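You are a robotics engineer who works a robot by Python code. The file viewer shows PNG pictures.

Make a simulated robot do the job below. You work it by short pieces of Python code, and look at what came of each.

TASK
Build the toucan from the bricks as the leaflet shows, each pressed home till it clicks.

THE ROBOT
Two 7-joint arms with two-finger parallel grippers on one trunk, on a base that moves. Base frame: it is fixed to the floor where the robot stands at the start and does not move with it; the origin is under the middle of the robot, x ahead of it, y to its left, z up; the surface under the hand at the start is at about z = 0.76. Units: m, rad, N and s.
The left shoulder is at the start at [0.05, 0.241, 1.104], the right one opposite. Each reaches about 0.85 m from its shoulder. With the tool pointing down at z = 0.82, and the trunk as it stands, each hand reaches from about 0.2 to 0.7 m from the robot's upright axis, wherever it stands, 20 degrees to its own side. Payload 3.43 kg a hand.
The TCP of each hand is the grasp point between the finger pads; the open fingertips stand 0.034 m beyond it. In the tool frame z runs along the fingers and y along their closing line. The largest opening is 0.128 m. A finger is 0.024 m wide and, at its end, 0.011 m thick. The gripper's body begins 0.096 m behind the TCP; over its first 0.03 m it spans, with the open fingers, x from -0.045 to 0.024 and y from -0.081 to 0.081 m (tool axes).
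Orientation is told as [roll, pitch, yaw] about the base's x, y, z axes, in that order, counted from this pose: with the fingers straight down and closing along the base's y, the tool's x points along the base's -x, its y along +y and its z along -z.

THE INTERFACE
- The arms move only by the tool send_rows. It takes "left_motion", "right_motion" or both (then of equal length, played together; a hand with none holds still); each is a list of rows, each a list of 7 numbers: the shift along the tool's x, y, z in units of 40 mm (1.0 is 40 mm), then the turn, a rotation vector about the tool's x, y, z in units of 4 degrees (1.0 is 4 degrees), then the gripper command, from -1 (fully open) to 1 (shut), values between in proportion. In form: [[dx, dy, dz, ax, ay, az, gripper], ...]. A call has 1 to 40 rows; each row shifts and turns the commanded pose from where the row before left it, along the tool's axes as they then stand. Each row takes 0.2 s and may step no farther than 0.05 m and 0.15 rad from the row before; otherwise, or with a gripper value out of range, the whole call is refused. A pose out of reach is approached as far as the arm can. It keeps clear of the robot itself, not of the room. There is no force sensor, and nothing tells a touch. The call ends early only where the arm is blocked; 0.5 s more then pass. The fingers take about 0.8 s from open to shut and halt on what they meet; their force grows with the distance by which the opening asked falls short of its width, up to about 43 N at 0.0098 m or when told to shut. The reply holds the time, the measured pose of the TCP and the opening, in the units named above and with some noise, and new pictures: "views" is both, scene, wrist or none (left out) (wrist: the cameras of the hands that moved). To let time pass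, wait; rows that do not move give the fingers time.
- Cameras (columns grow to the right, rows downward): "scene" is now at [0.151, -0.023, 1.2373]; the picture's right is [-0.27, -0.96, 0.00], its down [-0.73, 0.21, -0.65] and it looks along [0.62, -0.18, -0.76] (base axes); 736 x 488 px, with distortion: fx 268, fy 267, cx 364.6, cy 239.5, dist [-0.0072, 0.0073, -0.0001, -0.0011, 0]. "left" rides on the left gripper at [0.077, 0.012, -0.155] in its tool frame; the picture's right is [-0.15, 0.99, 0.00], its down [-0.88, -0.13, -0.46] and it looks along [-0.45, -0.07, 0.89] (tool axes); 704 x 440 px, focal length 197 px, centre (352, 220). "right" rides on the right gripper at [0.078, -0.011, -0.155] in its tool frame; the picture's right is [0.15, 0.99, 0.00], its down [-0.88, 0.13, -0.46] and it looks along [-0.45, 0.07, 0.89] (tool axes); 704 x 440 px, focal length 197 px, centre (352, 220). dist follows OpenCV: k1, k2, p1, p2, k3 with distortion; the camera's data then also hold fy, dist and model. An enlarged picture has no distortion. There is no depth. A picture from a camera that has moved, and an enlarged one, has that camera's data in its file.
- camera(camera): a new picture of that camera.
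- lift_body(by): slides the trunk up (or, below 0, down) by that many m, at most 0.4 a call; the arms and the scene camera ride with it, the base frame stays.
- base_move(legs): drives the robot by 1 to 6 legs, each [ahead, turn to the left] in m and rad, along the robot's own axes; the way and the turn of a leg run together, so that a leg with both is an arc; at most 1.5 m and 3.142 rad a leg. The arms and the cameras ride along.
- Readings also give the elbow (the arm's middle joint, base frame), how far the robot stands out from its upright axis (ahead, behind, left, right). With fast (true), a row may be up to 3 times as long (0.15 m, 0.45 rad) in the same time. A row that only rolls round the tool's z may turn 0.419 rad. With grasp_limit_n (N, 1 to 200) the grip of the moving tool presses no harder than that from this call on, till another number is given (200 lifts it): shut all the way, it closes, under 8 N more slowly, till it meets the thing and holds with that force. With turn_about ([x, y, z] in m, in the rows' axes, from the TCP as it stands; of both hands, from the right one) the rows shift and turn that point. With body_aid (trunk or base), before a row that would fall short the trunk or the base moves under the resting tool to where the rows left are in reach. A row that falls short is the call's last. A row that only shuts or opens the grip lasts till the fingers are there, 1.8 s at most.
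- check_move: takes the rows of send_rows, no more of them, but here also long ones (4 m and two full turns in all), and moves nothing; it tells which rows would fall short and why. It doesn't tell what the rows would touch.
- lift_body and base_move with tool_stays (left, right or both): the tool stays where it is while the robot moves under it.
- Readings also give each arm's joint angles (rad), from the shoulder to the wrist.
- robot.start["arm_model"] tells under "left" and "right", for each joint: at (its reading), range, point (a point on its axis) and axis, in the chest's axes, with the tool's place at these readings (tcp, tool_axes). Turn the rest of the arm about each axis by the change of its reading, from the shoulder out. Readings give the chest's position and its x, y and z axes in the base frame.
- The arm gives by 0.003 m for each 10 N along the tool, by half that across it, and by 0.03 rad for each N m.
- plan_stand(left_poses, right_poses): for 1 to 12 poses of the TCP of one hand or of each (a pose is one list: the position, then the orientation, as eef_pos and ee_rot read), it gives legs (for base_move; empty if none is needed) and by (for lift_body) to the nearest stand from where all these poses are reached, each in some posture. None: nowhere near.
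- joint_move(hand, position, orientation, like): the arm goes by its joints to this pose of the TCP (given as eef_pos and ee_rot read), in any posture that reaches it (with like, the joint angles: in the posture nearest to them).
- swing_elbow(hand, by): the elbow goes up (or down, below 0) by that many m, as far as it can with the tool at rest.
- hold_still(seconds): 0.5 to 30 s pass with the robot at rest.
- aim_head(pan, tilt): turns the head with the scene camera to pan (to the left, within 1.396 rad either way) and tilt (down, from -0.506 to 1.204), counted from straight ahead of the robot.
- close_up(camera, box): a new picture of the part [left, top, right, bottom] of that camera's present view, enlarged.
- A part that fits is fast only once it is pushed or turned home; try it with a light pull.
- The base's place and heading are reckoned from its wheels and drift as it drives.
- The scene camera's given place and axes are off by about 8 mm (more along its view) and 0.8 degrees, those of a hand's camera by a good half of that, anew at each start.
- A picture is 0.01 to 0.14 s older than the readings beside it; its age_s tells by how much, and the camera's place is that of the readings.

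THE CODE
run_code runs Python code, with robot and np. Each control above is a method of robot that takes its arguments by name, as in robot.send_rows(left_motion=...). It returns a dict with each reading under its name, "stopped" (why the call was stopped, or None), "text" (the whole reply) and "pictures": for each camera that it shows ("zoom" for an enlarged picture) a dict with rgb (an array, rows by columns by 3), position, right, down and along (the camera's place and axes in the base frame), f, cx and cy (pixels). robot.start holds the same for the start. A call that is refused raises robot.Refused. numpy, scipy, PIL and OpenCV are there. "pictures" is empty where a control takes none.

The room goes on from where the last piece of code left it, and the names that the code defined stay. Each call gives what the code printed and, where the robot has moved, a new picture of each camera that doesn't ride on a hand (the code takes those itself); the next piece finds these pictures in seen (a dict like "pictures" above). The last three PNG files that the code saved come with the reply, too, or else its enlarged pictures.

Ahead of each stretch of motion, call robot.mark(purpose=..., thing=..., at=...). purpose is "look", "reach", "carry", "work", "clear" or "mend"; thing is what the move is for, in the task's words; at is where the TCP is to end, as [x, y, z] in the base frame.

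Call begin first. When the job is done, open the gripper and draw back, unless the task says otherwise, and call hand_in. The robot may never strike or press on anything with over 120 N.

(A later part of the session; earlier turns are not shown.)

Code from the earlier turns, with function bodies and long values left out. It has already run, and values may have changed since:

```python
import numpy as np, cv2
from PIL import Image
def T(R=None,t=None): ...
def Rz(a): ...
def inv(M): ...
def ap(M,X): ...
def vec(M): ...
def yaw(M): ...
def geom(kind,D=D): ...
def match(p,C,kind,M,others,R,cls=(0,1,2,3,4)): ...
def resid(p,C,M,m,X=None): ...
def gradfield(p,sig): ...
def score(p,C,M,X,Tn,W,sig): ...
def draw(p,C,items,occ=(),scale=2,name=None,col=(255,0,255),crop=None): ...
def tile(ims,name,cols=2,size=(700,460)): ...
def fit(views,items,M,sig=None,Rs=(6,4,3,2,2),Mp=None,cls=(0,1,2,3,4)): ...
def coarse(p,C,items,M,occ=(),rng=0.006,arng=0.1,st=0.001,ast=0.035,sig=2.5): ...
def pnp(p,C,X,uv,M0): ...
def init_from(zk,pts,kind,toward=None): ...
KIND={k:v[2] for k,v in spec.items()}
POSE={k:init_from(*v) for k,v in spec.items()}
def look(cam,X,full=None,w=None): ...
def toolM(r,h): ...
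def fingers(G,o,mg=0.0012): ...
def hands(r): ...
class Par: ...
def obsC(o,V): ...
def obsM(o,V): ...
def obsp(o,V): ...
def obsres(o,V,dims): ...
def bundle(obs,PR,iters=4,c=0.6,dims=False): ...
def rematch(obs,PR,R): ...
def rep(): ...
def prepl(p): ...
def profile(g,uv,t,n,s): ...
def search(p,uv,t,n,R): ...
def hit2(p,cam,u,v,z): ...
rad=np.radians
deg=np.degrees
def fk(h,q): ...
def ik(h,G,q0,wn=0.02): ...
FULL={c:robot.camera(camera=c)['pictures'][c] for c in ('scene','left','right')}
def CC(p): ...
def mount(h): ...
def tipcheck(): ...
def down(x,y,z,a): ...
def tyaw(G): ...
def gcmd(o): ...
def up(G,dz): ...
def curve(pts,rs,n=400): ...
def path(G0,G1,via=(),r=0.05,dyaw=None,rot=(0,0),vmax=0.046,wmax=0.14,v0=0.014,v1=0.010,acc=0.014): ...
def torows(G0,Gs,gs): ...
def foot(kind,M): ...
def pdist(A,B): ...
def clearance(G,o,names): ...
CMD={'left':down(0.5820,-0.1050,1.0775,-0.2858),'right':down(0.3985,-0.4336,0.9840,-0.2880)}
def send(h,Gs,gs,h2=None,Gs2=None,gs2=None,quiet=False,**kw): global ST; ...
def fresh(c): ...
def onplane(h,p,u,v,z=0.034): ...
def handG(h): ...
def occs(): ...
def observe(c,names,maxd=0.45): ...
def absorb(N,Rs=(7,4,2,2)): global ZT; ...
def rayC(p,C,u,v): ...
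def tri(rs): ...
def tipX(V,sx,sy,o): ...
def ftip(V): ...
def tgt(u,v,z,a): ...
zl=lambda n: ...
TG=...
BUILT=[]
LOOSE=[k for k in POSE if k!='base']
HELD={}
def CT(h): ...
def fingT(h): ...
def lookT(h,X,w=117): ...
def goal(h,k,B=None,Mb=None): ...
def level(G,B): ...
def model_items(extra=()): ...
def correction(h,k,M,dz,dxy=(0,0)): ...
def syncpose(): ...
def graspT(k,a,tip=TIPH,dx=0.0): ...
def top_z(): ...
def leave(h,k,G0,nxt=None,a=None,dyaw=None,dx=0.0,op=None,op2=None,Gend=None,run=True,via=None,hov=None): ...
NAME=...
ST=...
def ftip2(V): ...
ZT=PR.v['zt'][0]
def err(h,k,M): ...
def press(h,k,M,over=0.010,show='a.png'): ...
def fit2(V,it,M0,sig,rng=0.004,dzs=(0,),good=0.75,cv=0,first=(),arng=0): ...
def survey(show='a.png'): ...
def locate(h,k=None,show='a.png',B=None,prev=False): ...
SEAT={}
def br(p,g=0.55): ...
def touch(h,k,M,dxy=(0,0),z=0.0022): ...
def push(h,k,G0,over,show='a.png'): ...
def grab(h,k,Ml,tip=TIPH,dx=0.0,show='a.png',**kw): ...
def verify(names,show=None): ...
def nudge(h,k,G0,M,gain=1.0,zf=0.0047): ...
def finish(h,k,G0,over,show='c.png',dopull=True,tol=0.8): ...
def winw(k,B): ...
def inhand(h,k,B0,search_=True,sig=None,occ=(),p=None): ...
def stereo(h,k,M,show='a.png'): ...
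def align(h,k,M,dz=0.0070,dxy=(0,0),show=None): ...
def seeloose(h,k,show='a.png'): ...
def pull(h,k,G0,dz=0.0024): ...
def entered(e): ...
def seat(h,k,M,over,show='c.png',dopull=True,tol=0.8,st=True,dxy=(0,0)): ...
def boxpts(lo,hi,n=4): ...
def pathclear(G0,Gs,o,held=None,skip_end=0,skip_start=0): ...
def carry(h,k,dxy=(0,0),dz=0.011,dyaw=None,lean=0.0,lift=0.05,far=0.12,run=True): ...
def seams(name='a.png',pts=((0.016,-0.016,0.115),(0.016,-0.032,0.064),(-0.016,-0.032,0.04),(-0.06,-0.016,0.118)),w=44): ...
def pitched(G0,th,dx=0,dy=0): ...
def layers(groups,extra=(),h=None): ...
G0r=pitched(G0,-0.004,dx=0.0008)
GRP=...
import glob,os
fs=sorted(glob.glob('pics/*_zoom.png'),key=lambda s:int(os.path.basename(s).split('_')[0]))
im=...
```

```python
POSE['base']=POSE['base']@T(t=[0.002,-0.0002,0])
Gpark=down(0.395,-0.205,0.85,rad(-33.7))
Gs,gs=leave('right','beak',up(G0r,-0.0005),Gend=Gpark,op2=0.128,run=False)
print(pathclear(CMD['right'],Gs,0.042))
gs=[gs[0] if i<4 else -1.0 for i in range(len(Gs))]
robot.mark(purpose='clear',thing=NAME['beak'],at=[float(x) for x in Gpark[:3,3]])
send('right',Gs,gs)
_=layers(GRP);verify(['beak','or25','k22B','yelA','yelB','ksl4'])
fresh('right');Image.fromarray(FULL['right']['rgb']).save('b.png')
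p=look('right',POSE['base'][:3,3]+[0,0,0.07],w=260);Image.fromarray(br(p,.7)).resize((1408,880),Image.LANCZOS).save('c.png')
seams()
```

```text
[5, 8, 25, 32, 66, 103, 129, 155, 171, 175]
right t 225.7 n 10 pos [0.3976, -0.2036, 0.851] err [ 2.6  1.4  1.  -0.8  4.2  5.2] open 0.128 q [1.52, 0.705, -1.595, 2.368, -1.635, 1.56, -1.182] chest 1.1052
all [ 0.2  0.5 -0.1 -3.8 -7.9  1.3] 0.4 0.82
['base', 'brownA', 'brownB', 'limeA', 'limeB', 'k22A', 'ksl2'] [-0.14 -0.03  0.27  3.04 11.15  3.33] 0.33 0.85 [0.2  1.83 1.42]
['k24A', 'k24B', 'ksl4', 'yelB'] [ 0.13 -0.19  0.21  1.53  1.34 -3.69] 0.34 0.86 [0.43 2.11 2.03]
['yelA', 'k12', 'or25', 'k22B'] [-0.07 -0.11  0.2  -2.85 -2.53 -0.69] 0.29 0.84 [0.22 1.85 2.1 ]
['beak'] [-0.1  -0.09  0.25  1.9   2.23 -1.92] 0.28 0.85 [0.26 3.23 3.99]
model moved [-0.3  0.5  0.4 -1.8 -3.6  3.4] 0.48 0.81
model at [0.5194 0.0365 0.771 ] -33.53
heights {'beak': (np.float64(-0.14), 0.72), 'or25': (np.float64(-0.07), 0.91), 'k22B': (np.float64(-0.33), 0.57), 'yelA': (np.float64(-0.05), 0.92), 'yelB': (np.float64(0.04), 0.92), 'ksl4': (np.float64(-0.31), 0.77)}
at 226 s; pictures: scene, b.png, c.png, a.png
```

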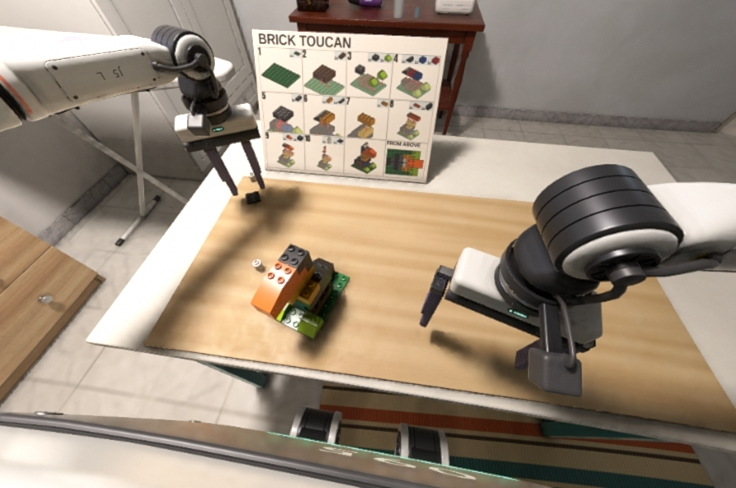

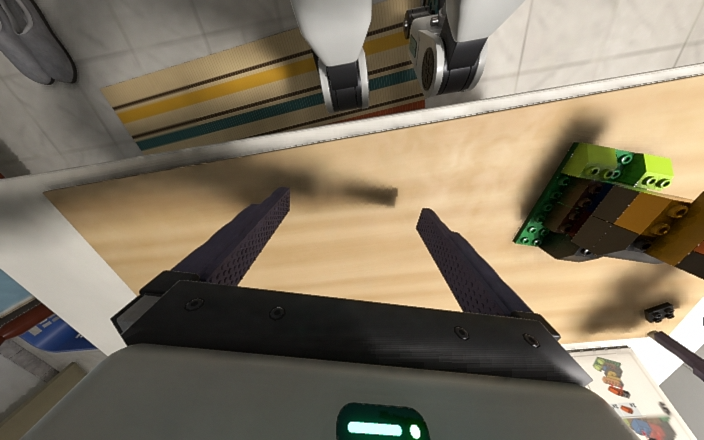

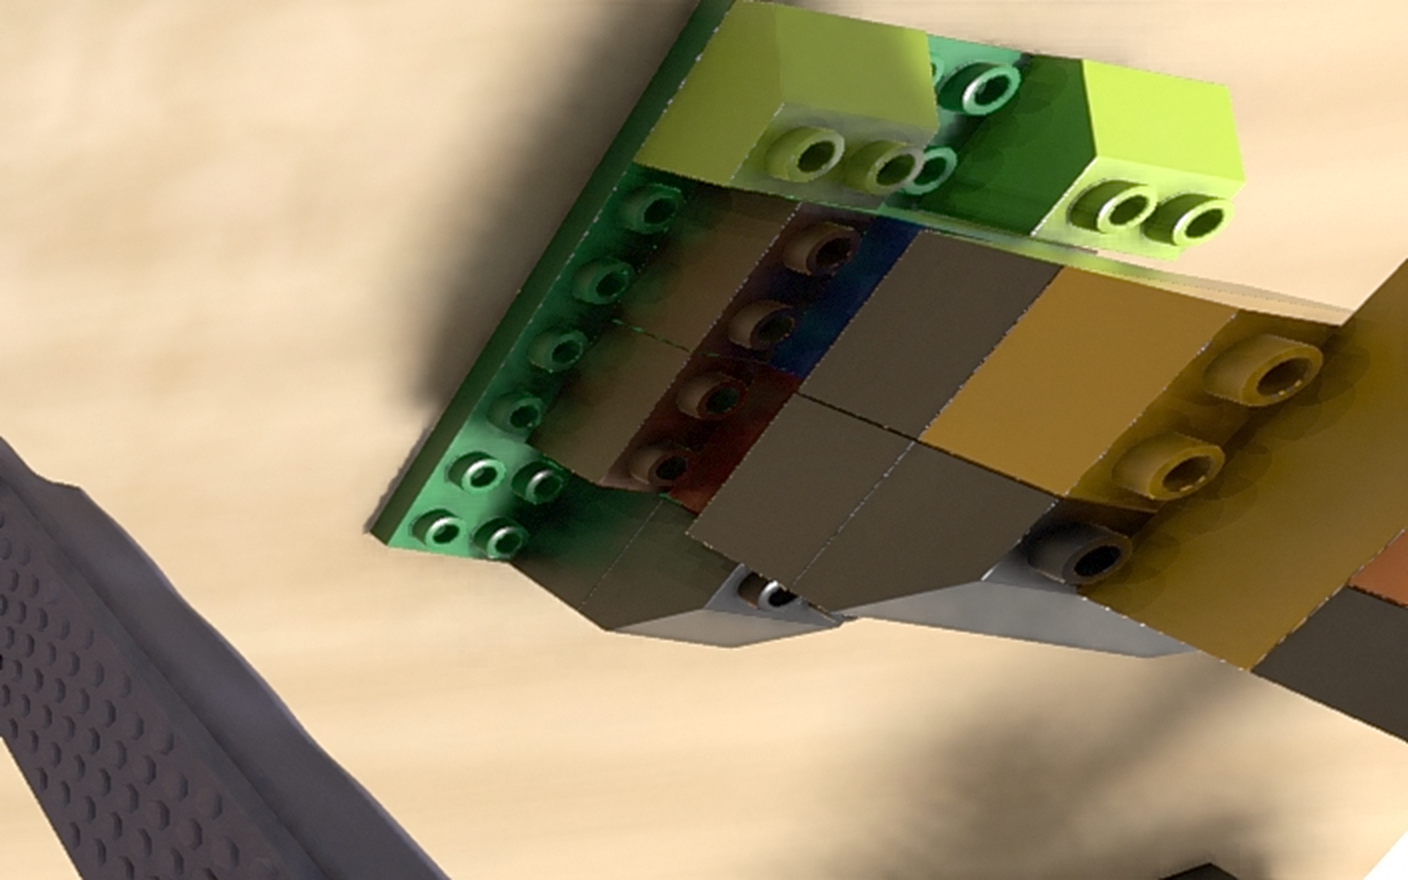

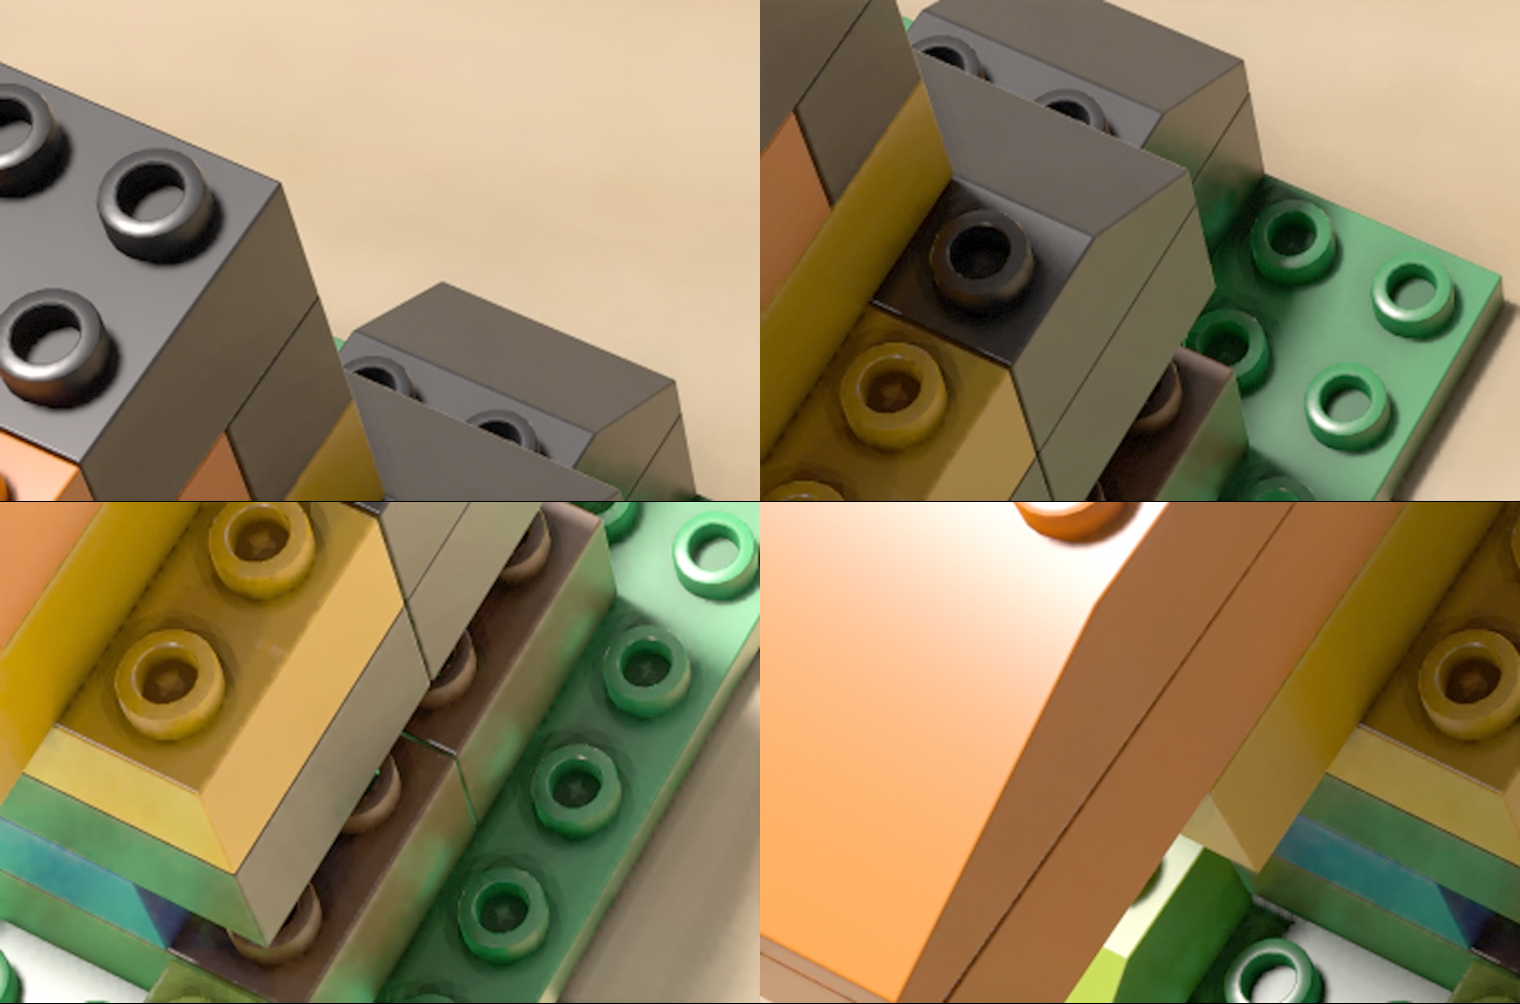

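```python
import inspect
from PIL import Image
r=robot.camera(camera='scene');Image.fromarray(r['pictures']['scene']['rgb']).resize((1472,976),Image.LANCZOS).save('a.png')
r=robot.camera(camera='left');Image.fromarray(r['pictures']['left']['rgb']).resize((1408,880),Image.LANCZOS).save('b.png')
print(r['text'][:1500])
print(KIND);print({k:np.round(TG[k][:3,3]*1000,1).tolist() for k in TG});print(BUILT,LOOSE);print(GRP)
```

```text
taken
{'eye1': ('round', 1, 1), 'eye2': ('round', 1, 1), 'kplate': ('plate', 2, 2), 'k24A': ('brick', 4, 2), 'brownA': ('brick', 4, 2), 'limeA': ('slope', 2, 2), 'blue': ('brick', 2, 2), 'beak': ('beak', 4, 2), 'k24B': ('brick', 4, 2), 'k22A': ('brick', 2, 2), 'ksl2': ('slope', 2, 2), 'ksl4': ('slope', 2, 4), 'brownB': ('brick', 4, 2), 'yelA': ('brick', 4, 2), 'yelB': ('brick', 4, 2), 'limeB': ('slope', 2, 2), 'k22B': ('brick', 2, 2), 'k12': ('brick', 1, 2), 'base': ('base', 8, 6), 'or25': ('brick', 5, 2), 'red': ('brick', 2, 2)}
{'brownA': [16.0, 0.0, 6.4], 'brownB': [-16.0, 0.0, 6.4], 'k22A': [48.0, 0.0, 6.4], 'limeA': [-48.0, 32.0, 6.4], 'limeB': [-48.0, -32.0, 6.4], 'ksl2': [48.0, 0.0, 25.6], 'red': [16.0, 0.0, 25.6], 'blue': [-16.0, 0.0, 25.6], 'k24A': [16.0, 0.0, 44.8], 'k24B': [-16.0, 0.0, 44.8], 'ksl4': [16.0, 0.0, 64.0], 'yelB': [-16.0, 0.0, 64.0], 'yelA': [-16.0, 0.0, 83.2], 'k12': [8.0, 0.0, 102.4], 'or25': [-40.0, 0.0, 102.4], 'k22B': [0.0, 0.0, 121.6], 'beak': [-48.0, 0.0, 121.6], 'kplate': [0.0, 0.0, 140.8], 'eye1': [-8.0, 8.0, 147.2], 'eye2': [-8.0, -8.0, 147.2]}
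['brownA', 'brownB', 'limeA', 'k22A', 'limeB', 'ksl2', 'red', 'blue', 'k24A', 'k24B', 'ksl4', 'yelB', 'yelA', 'k12', 'or25', 'k22B', 'beak'] ['eye1', 'eye2', 'kplate']
[['base', 'brownA', 'brownB', 'limeA', 'limeB', 'k22A', 'ksl2'], ['k24A', 'k24B', 'ksl4', 'yelB'], ['yelA', 'k12', 'or25', 'k22B'], ['beak']]
at 226 s; pictures: a.png, b.png
```

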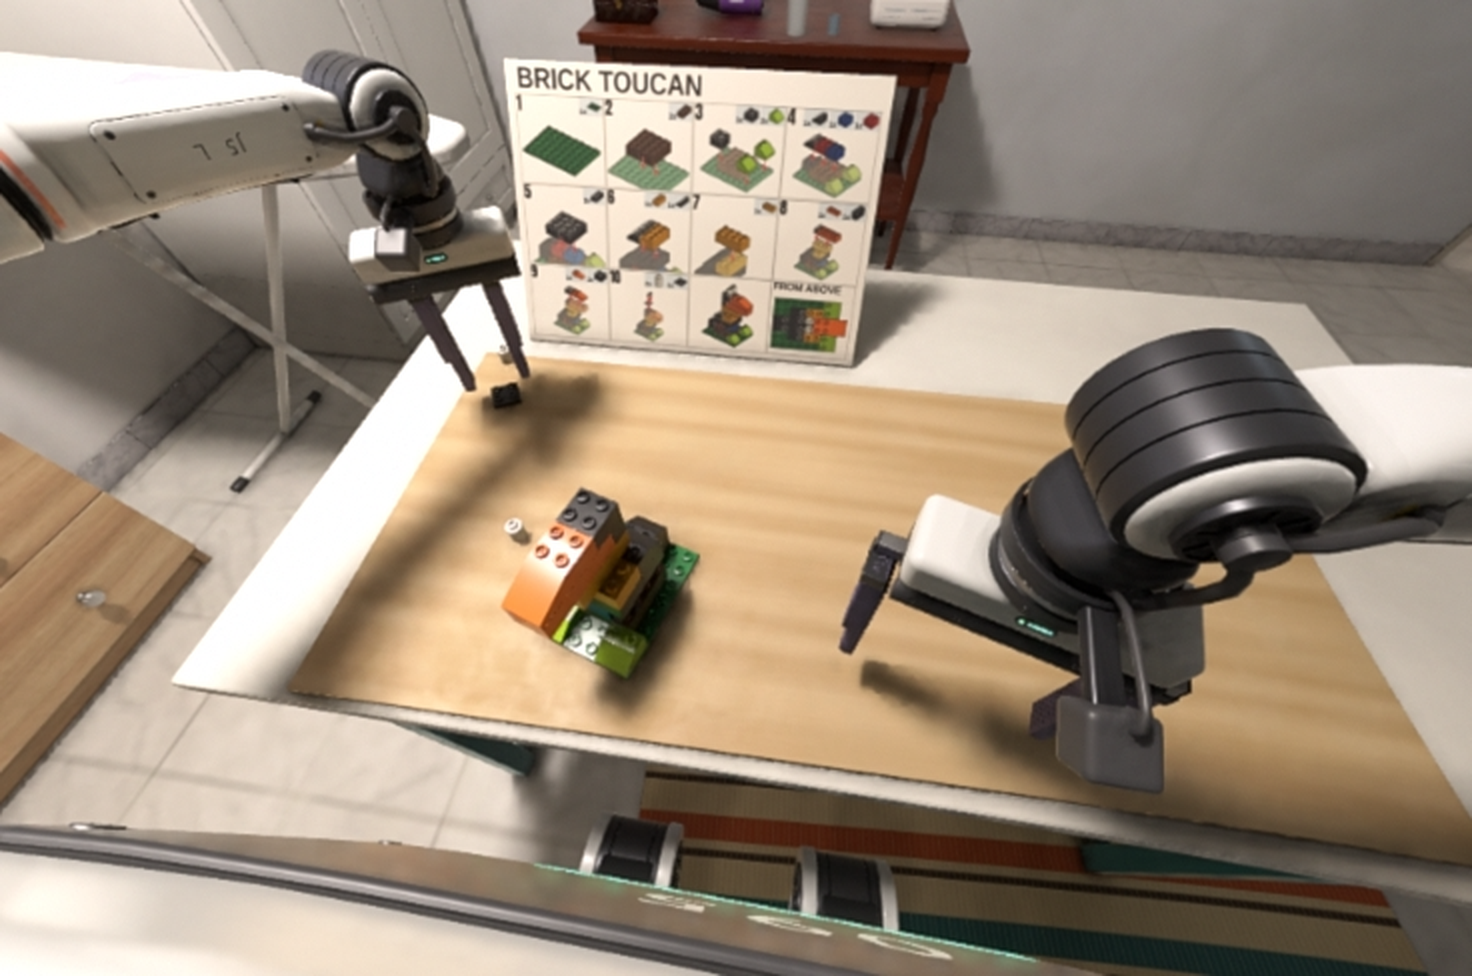

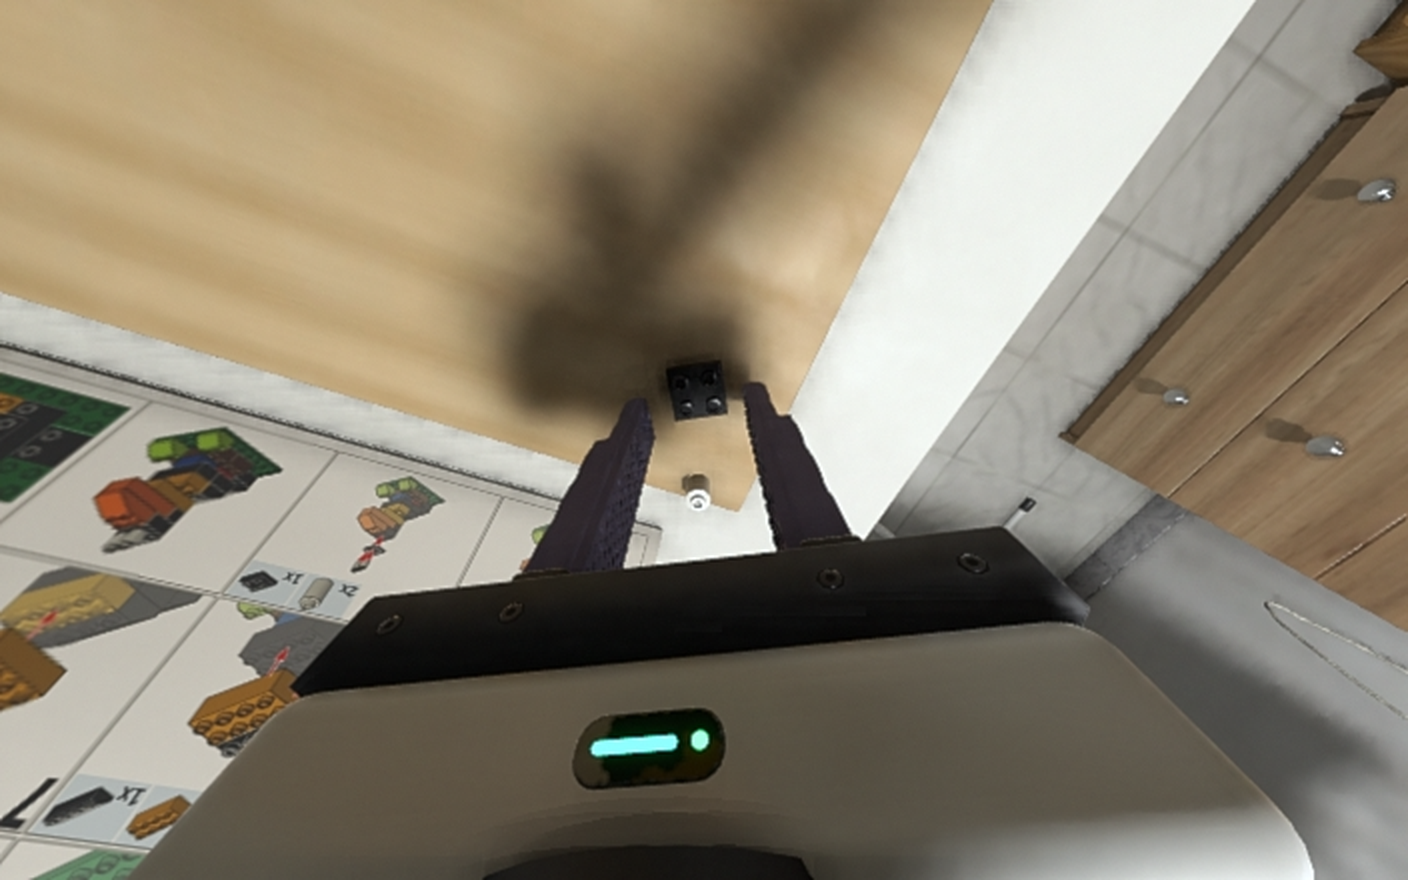

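```python
a=robot.close_up(camera='left',box=[130,225,250,300])['pictures']['zoom']['rgb']
b=robot.close_up(camera='left',box=[30,200,160,281])['pictures']['zoom']['rgb']
c=robot.close_up(camera='scene',box=[300,130,430,190])['pictures']['zoom']['rgb']
print(a.shape,b.shape,c.shape)
Image.fromarray(a[::-1,::-1]).resize((1408,880),Image.LANCZOS).save('a.png')
Image.fromarray(b[::-1,::-1]).resize((1408,880),Image.LANCZOS).save('b.png')
Image.fromarray(c).resize((c.shape[1]*2,c.shape[0]*2),Image.LANCZOS).save('c.png')
```

```text
(440, 704, 3) (440, 704, 3) (486, 736, 3)
at 226 s; pictures: a.png, b.png, c.png
```

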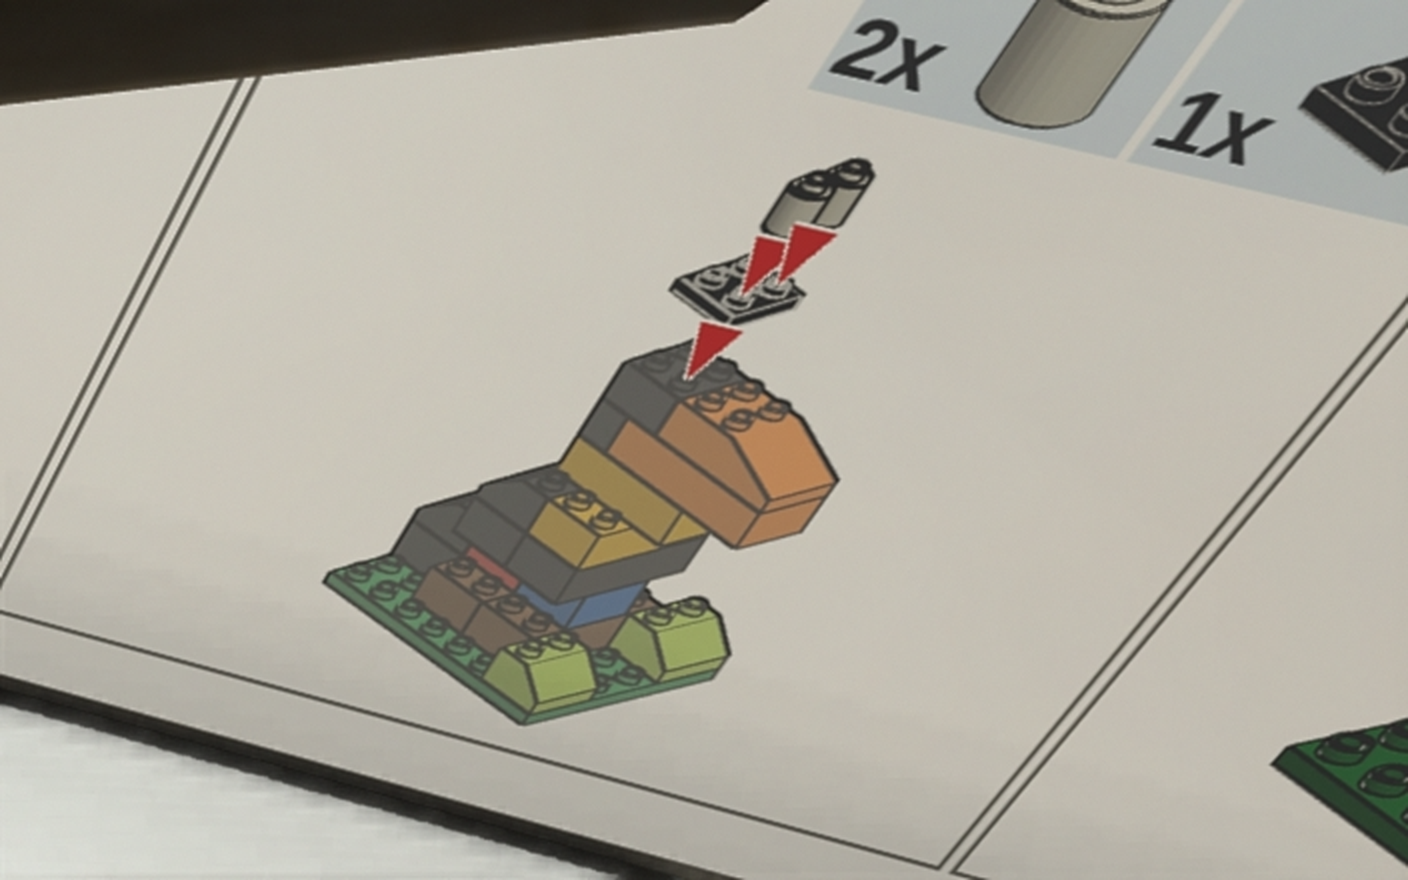

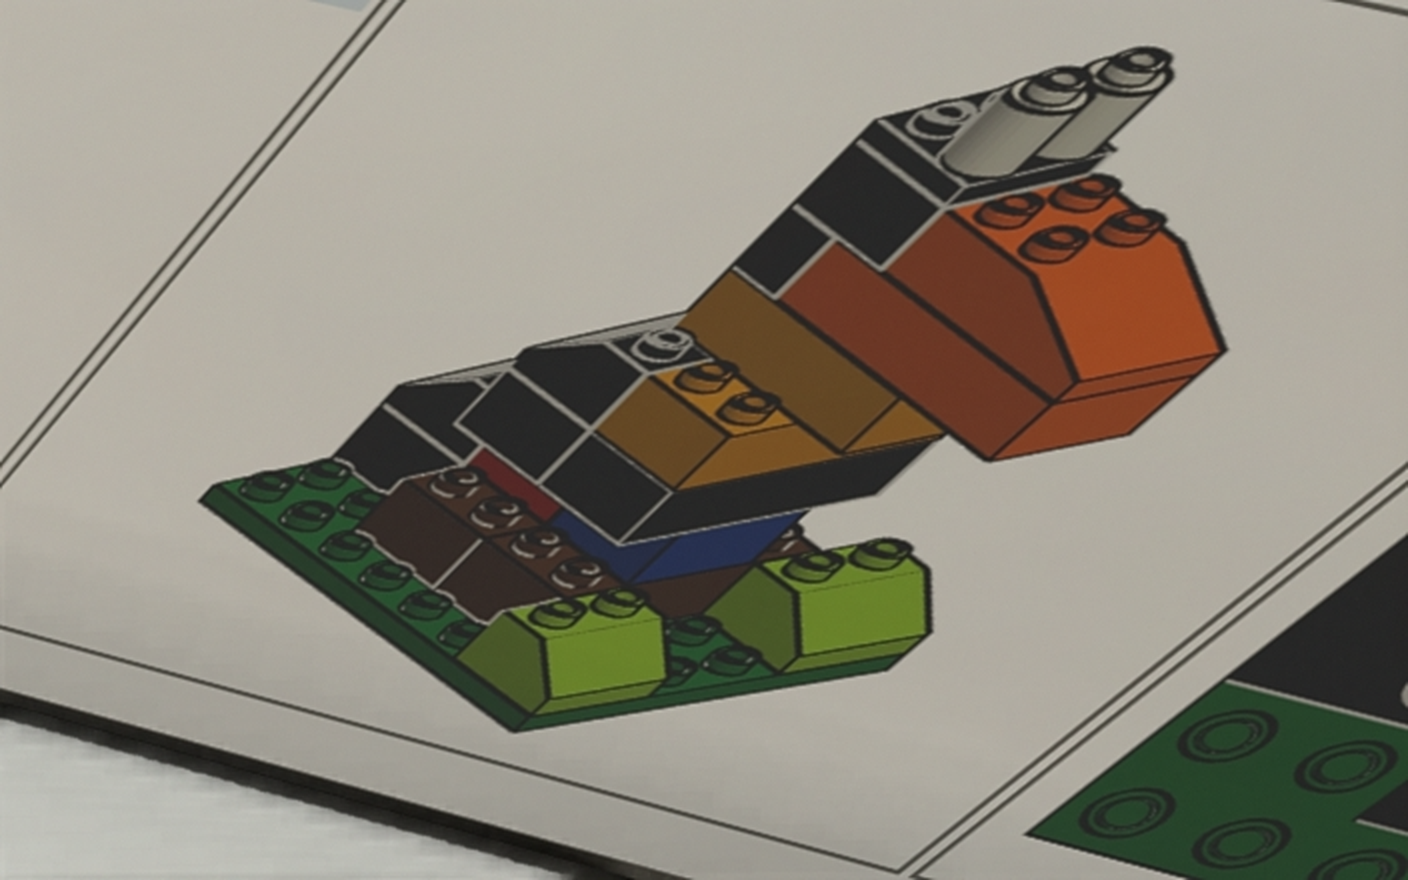

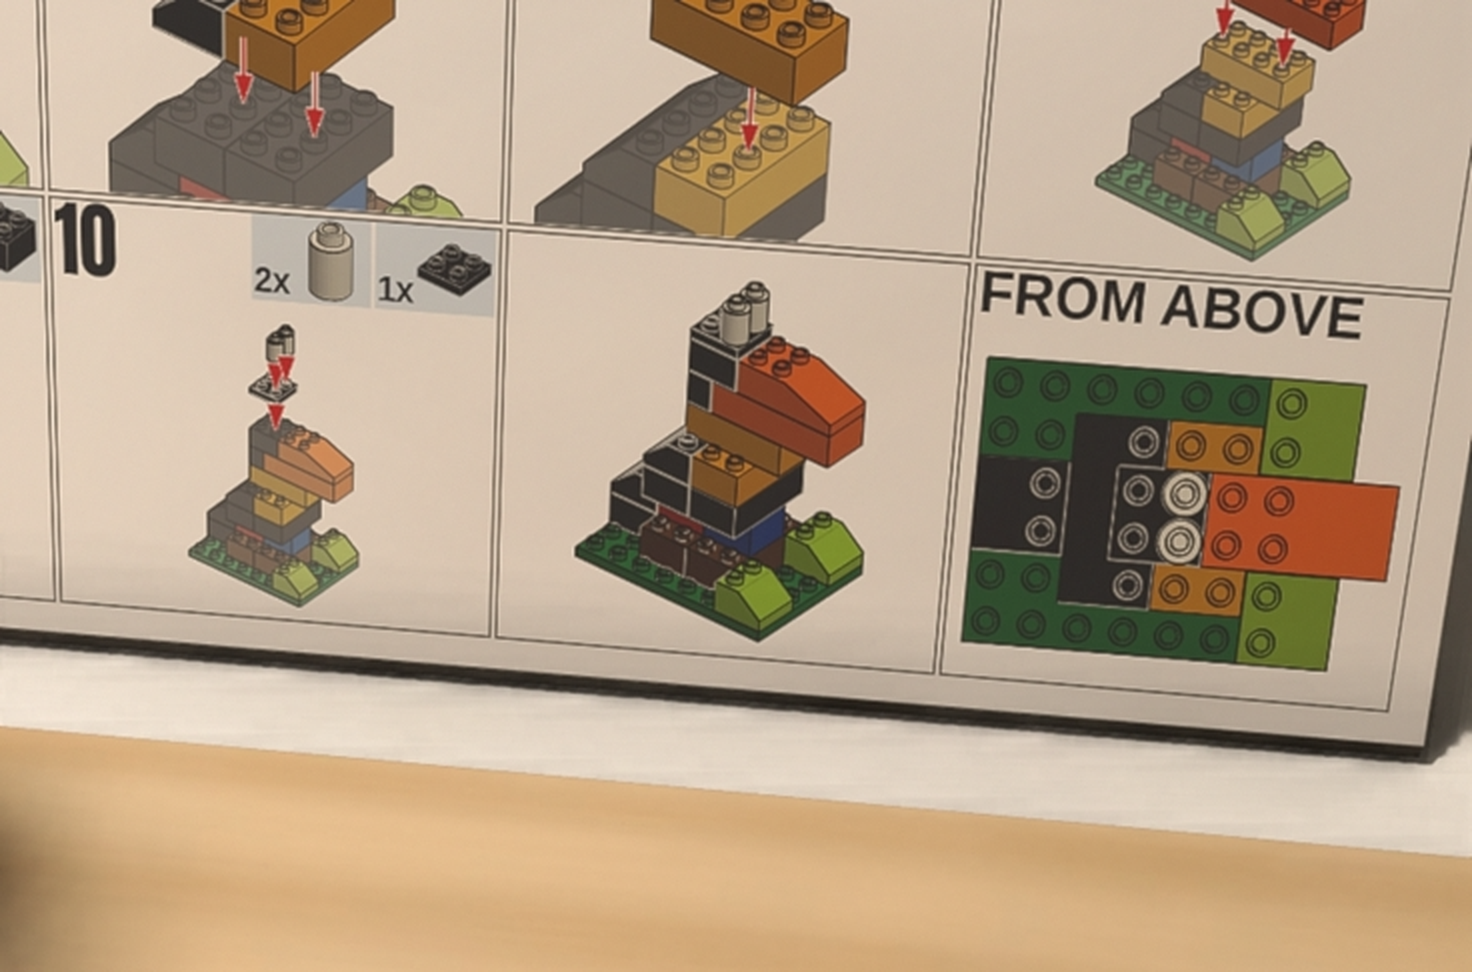

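```python
h='left';k='kplate'
Ml,info=seeloose(h,k,'b.png')
Mw=handG(h)@Ml;print(np.round(Mw[:3,3],4),np.round(vec(T(Rz(-yaw(Mw)))@T(Mw[:3,:3]))[3:]*1000,1),deg(yaw(Mw)),ZT)
print(np.round(CMD[h][:3,3],4),np.round(handG(h)[:3,3],4))
Ml2,info=seeloose(h,k,None)
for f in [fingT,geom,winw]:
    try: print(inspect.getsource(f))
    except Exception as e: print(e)
print(geom(KIND[k])[2])
```

```text
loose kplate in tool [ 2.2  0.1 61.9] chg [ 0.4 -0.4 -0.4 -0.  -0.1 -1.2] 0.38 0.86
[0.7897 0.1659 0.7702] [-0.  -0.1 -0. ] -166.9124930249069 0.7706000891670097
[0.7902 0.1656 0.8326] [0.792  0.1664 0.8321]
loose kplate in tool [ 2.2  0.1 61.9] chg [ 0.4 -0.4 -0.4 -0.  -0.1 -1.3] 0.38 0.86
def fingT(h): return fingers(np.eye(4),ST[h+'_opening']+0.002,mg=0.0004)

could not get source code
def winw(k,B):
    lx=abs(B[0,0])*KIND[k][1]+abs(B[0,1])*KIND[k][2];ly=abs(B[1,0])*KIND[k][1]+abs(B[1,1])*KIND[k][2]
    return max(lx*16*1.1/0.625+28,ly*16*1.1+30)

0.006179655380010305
at 226 s; pictures: b.png
```

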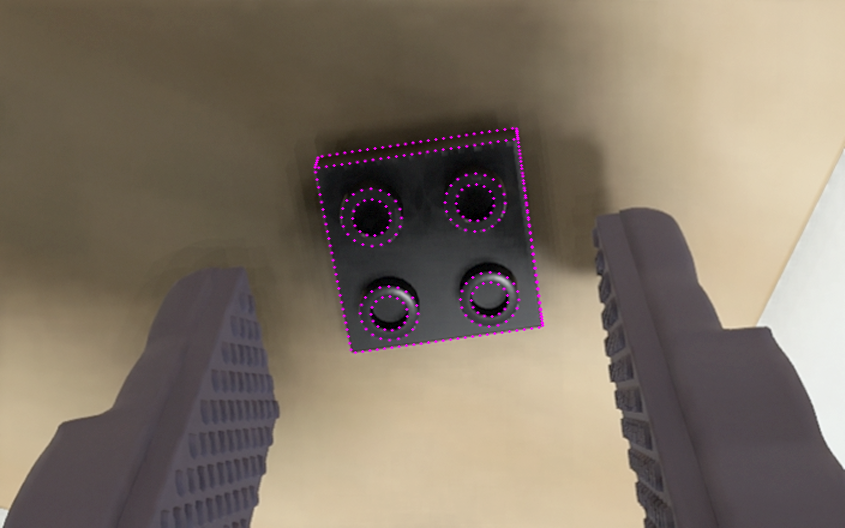

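```python
grab(h,k,Ml,tip=0.001,dx=0.0,show='a.png')
print(ST['left_opening'],np.round(HELD[h],4))
Image.fromarray(br(lookT(h,ap(HELD[h],np.array([0,0,0.004])),w=70),.6)).save('b.png') if isinstance(br(lookT(h,np.array([0,0,0.03])),.6),np.ndarray) else br(lookT(h,ap(HELD[h],np.array([0,0,0.004])),w=70),.6).save('b.png')
carry(h,k,dxy=(0.001,0),run=False)
```

```text
left t 227.5 n 3 pos [0.7892, 0.1669, 0.8037] err [ 1.2  1.6 -2.  -0.7  2.9  0.6] open 0.0304 q [1.539, 0.77, -1.738, 1.196, -1.518, 1.388, -2.204] chest 1.1052
in hand kplate [-0.37, 0.05, 35.14] chg [-0.4 -0.  -0.1 -0.1  0.  -0.3] 0.5 0.72 [0.16 0.05 0.35]
0.0304 [[ 1.00e+00  3.00e-04  0.00e+00 -4.00e-04]
 [ 3.00e-04 -1.00e+00 -1.00e-04  0.00e+00]
 [ 0.00e+00  1.00e-04 -1.00e+00  3.51e-02]
 [ 0.00e+00  0.00e+00  0.00e+00  1.00e+00]]
clear [164, 167, 158, 154, 121, 98, 60, 28, 25, 19, 7]
at 228 s; pictures: scene, a.png, b.png
```

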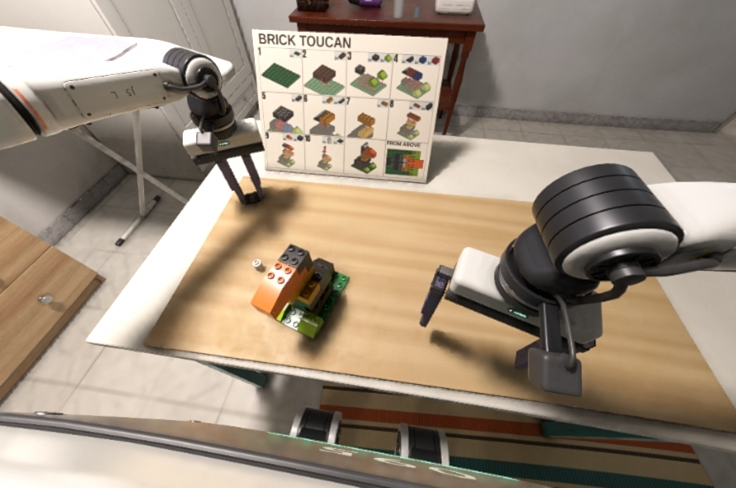

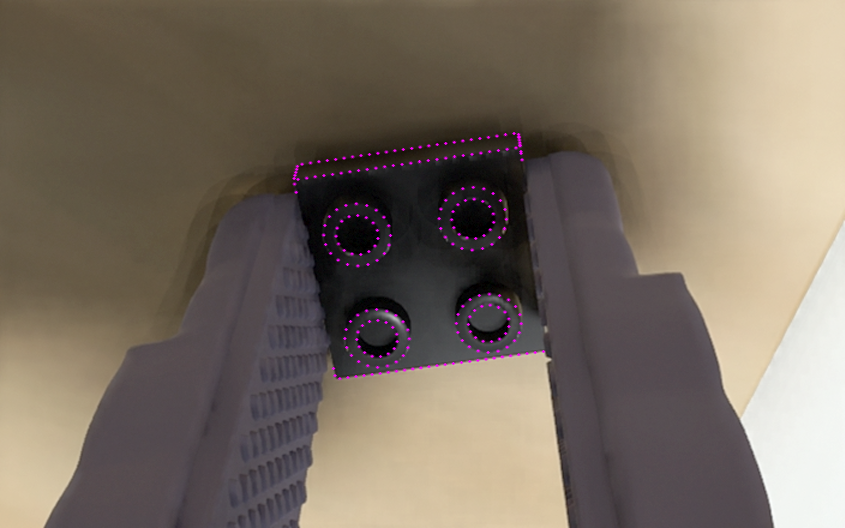

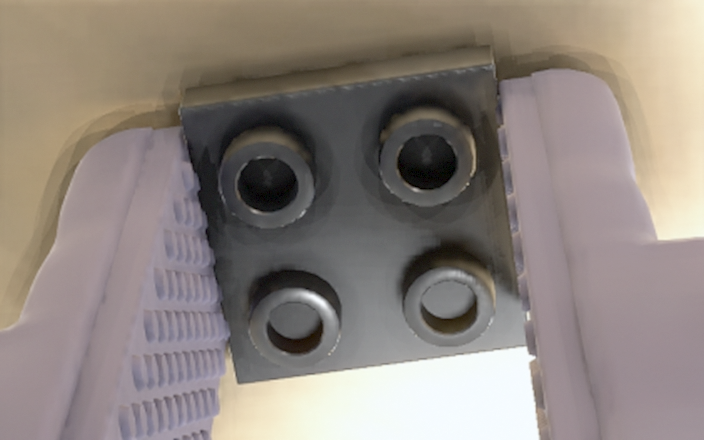

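```python
carry(h,k,dxy=(0.0,0))
M=locate(h,k,show='b.png')
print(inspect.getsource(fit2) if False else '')
```

```text
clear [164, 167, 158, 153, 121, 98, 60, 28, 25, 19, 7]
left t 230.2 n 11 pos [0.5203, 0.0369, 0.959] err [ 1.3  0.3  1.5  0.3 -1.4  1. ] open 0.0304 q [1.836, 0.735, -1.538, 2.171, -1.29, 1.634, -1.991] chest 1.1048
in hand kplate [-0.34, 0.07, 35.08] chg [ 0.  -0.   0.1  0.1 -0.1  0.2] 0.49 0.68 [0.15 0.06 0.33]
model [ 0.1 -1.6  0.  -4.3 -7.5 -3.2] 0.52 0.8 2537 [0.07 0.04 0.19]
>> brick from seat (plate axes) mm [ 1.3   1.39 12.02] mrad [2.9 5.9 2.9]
at 230 s; pictures: scene, b.png
```

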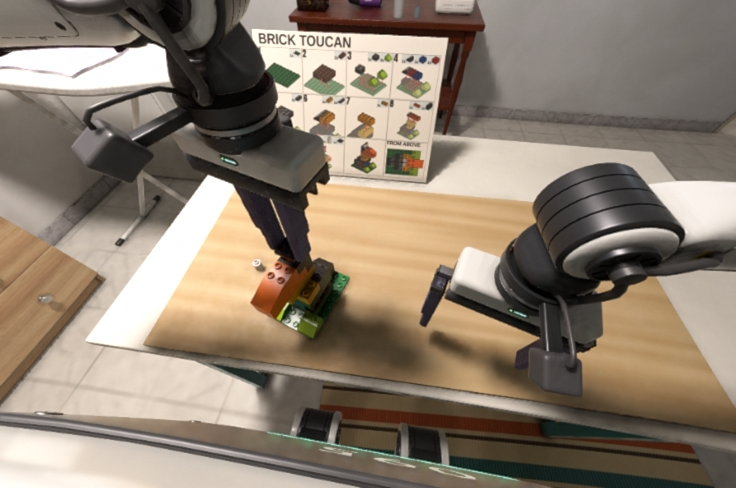

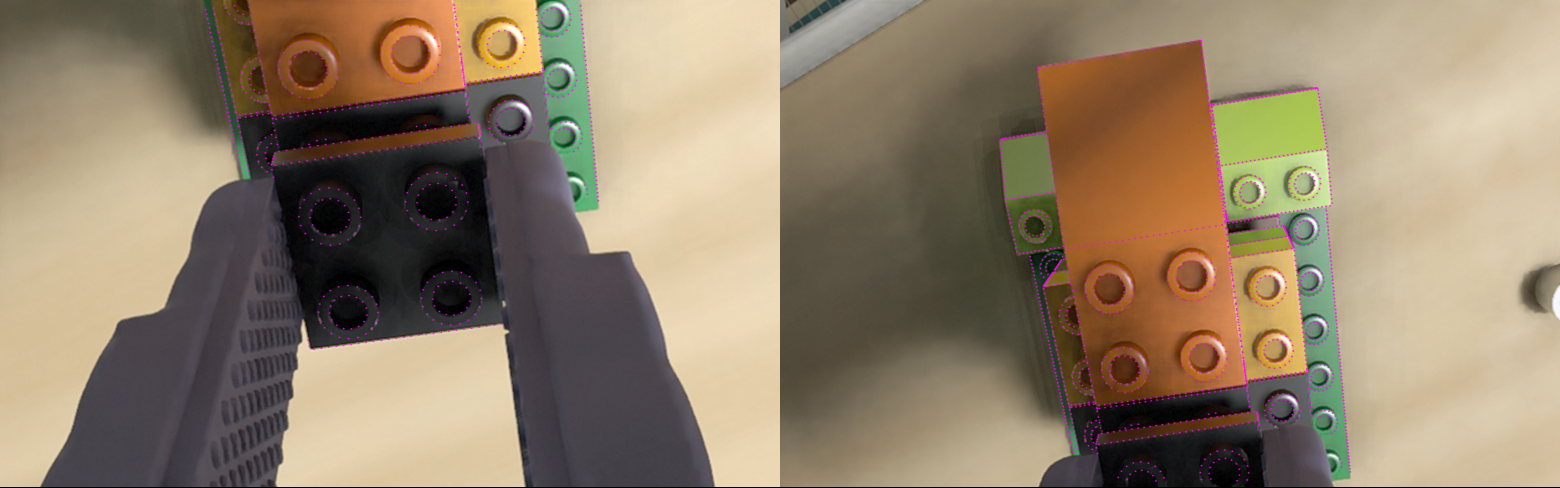

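```python
M=align(h,k,M,show='b.png');SEAT['M']=M
B2=stereo(h,k,M,'a.png')
print(np.round(vec(inv(HELD[h])@B2)*1000,2))
```

```text
left t 230.8 n 1 pos [0.5184, 0.0375, 0.9528] err [ 1.2  1.3  0.3  1.1 -1.9  3.9] open 0.0304 q [1.826, 0.737, -1.543, 2.182, -1.302, 1.625, -1.983] chest 1.1048
in hand kplate [-0.43, 0.01, 35.29] chg [-0.1  0.1 -0.2  0.1  0.3  0.3] 0.43 0.69 [0.15 0.06 0.33]
model [ 0.5  0.9 -0.1 -1.1 -7.9 -2.3] 0.53 0.8 2283 [0.07 0.04 0.18]
>> brick from seat (plate axes) mm [-0.38  0.48  6.25] mrad [1.5 5.9 6.6]
scene model [ 0.6  0.1 -0.2 -3.8 -7.5 -1.9] 0.36 0.84
stereo in hand [-0.48, -0.01, 35.33] 0.5 0.69 [0.1  0.07 0.2 ] 
>> from seat [-0.34  0.46  6.21] [1.3 5.6 6.6]
[-0.04  0.02 -0.04  0.27  0.31  0.02]
at 231 s; pictures: scene, b.png, a.png
```

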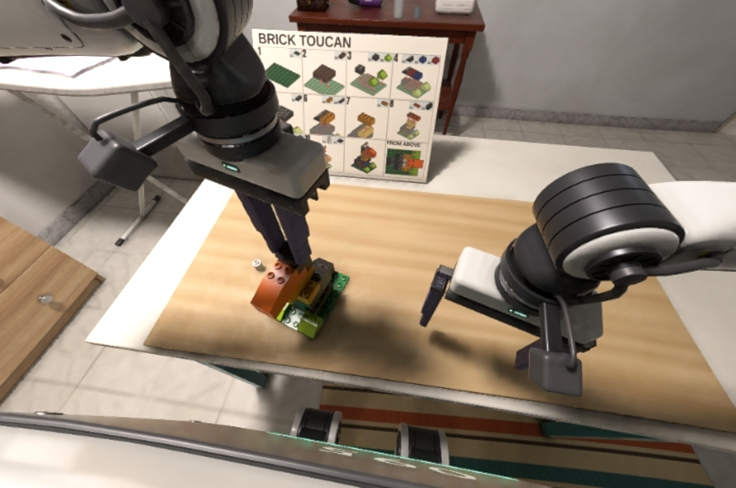

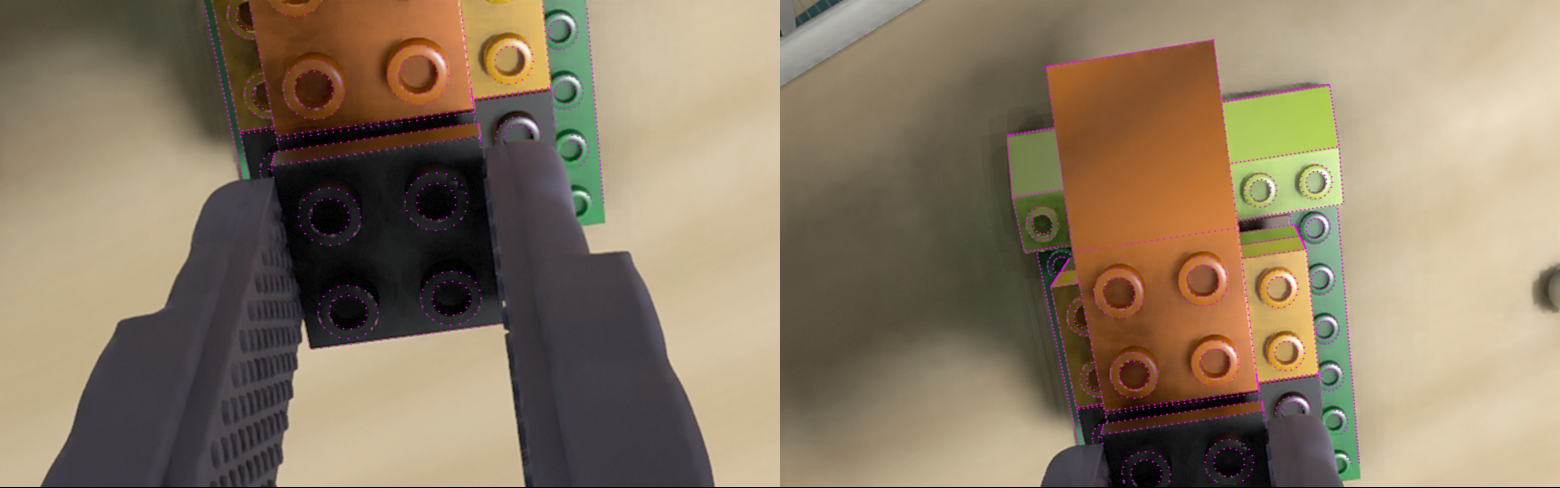

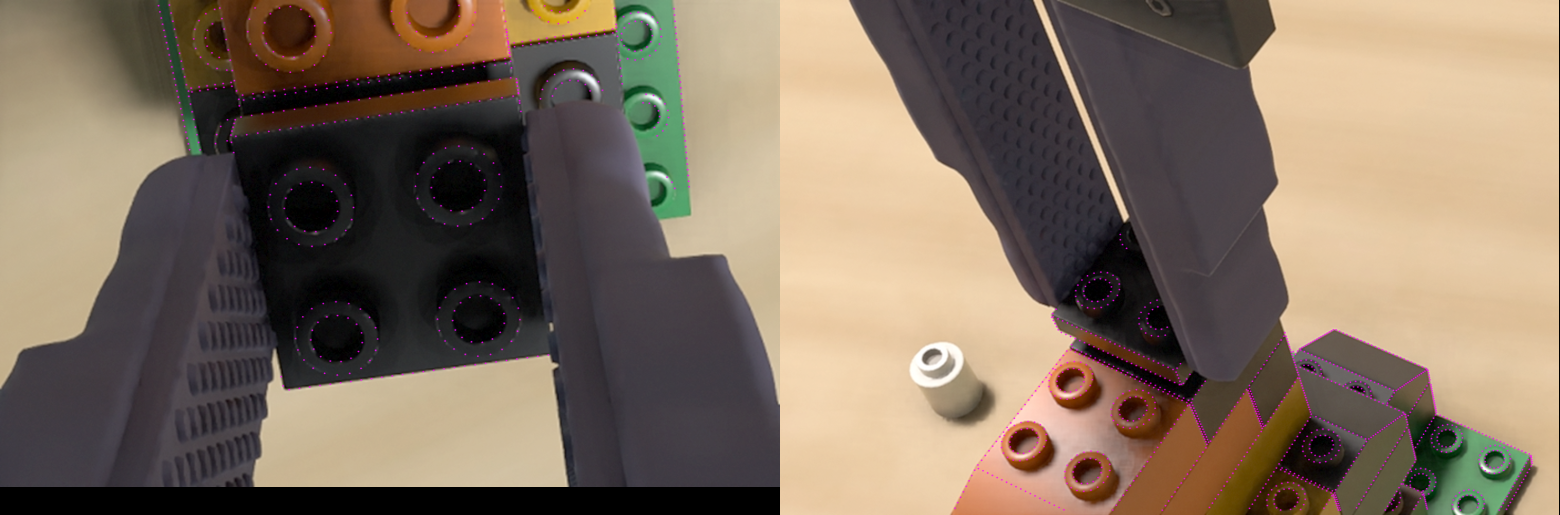

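```python
HELD[h]=B2
G0,M=touch(h,k,M);SEAT['G0']=G0;SEAT['M']=M;e,a=err(h,k,M);print(entered(e))
B3=stereo(h,k,M,'a.png')
```

```text
left t 231.6 n 3 pos [0.5162, 0.0379, 0.9504] err [-1.   2.3  1.7  0.5 -6.4  2.5] open 0.0304 q [1.82, 0.733, -1.545, 2.187, -1.312, 1.621, -1.984] chest 1.1049
in hand kplate [-0.38, 0.07, 35.16] chg [ 0.1 -0.1  0.2 -0.5 -0.4 -1. ] 0.48 0.72 [0.15 0.06 0.33]
model [ 0.4 -1.   0.6 -1.4 -9.5 -2.9] 0.5 0.8 2272 [0.06 0.04 0.17]
>> brick from seat (plate axes) mm [-0.5  -0.62  4.08] mrad [ 3.6  5.3 -4.7]
False
scene model [ 0.5 -0.  -0.  -3.3 -7.4 -2.6] 0.35 0.83
stereo in hand [-0.49, 0.02, 35.37] 0.48 0.7 [0.09 0.07 0.19] 
>> from seat [-0.38 -0.67  3.87] [ 3.5  4.4 -5. ]
at 232 s; pictures: scene, a.png
```

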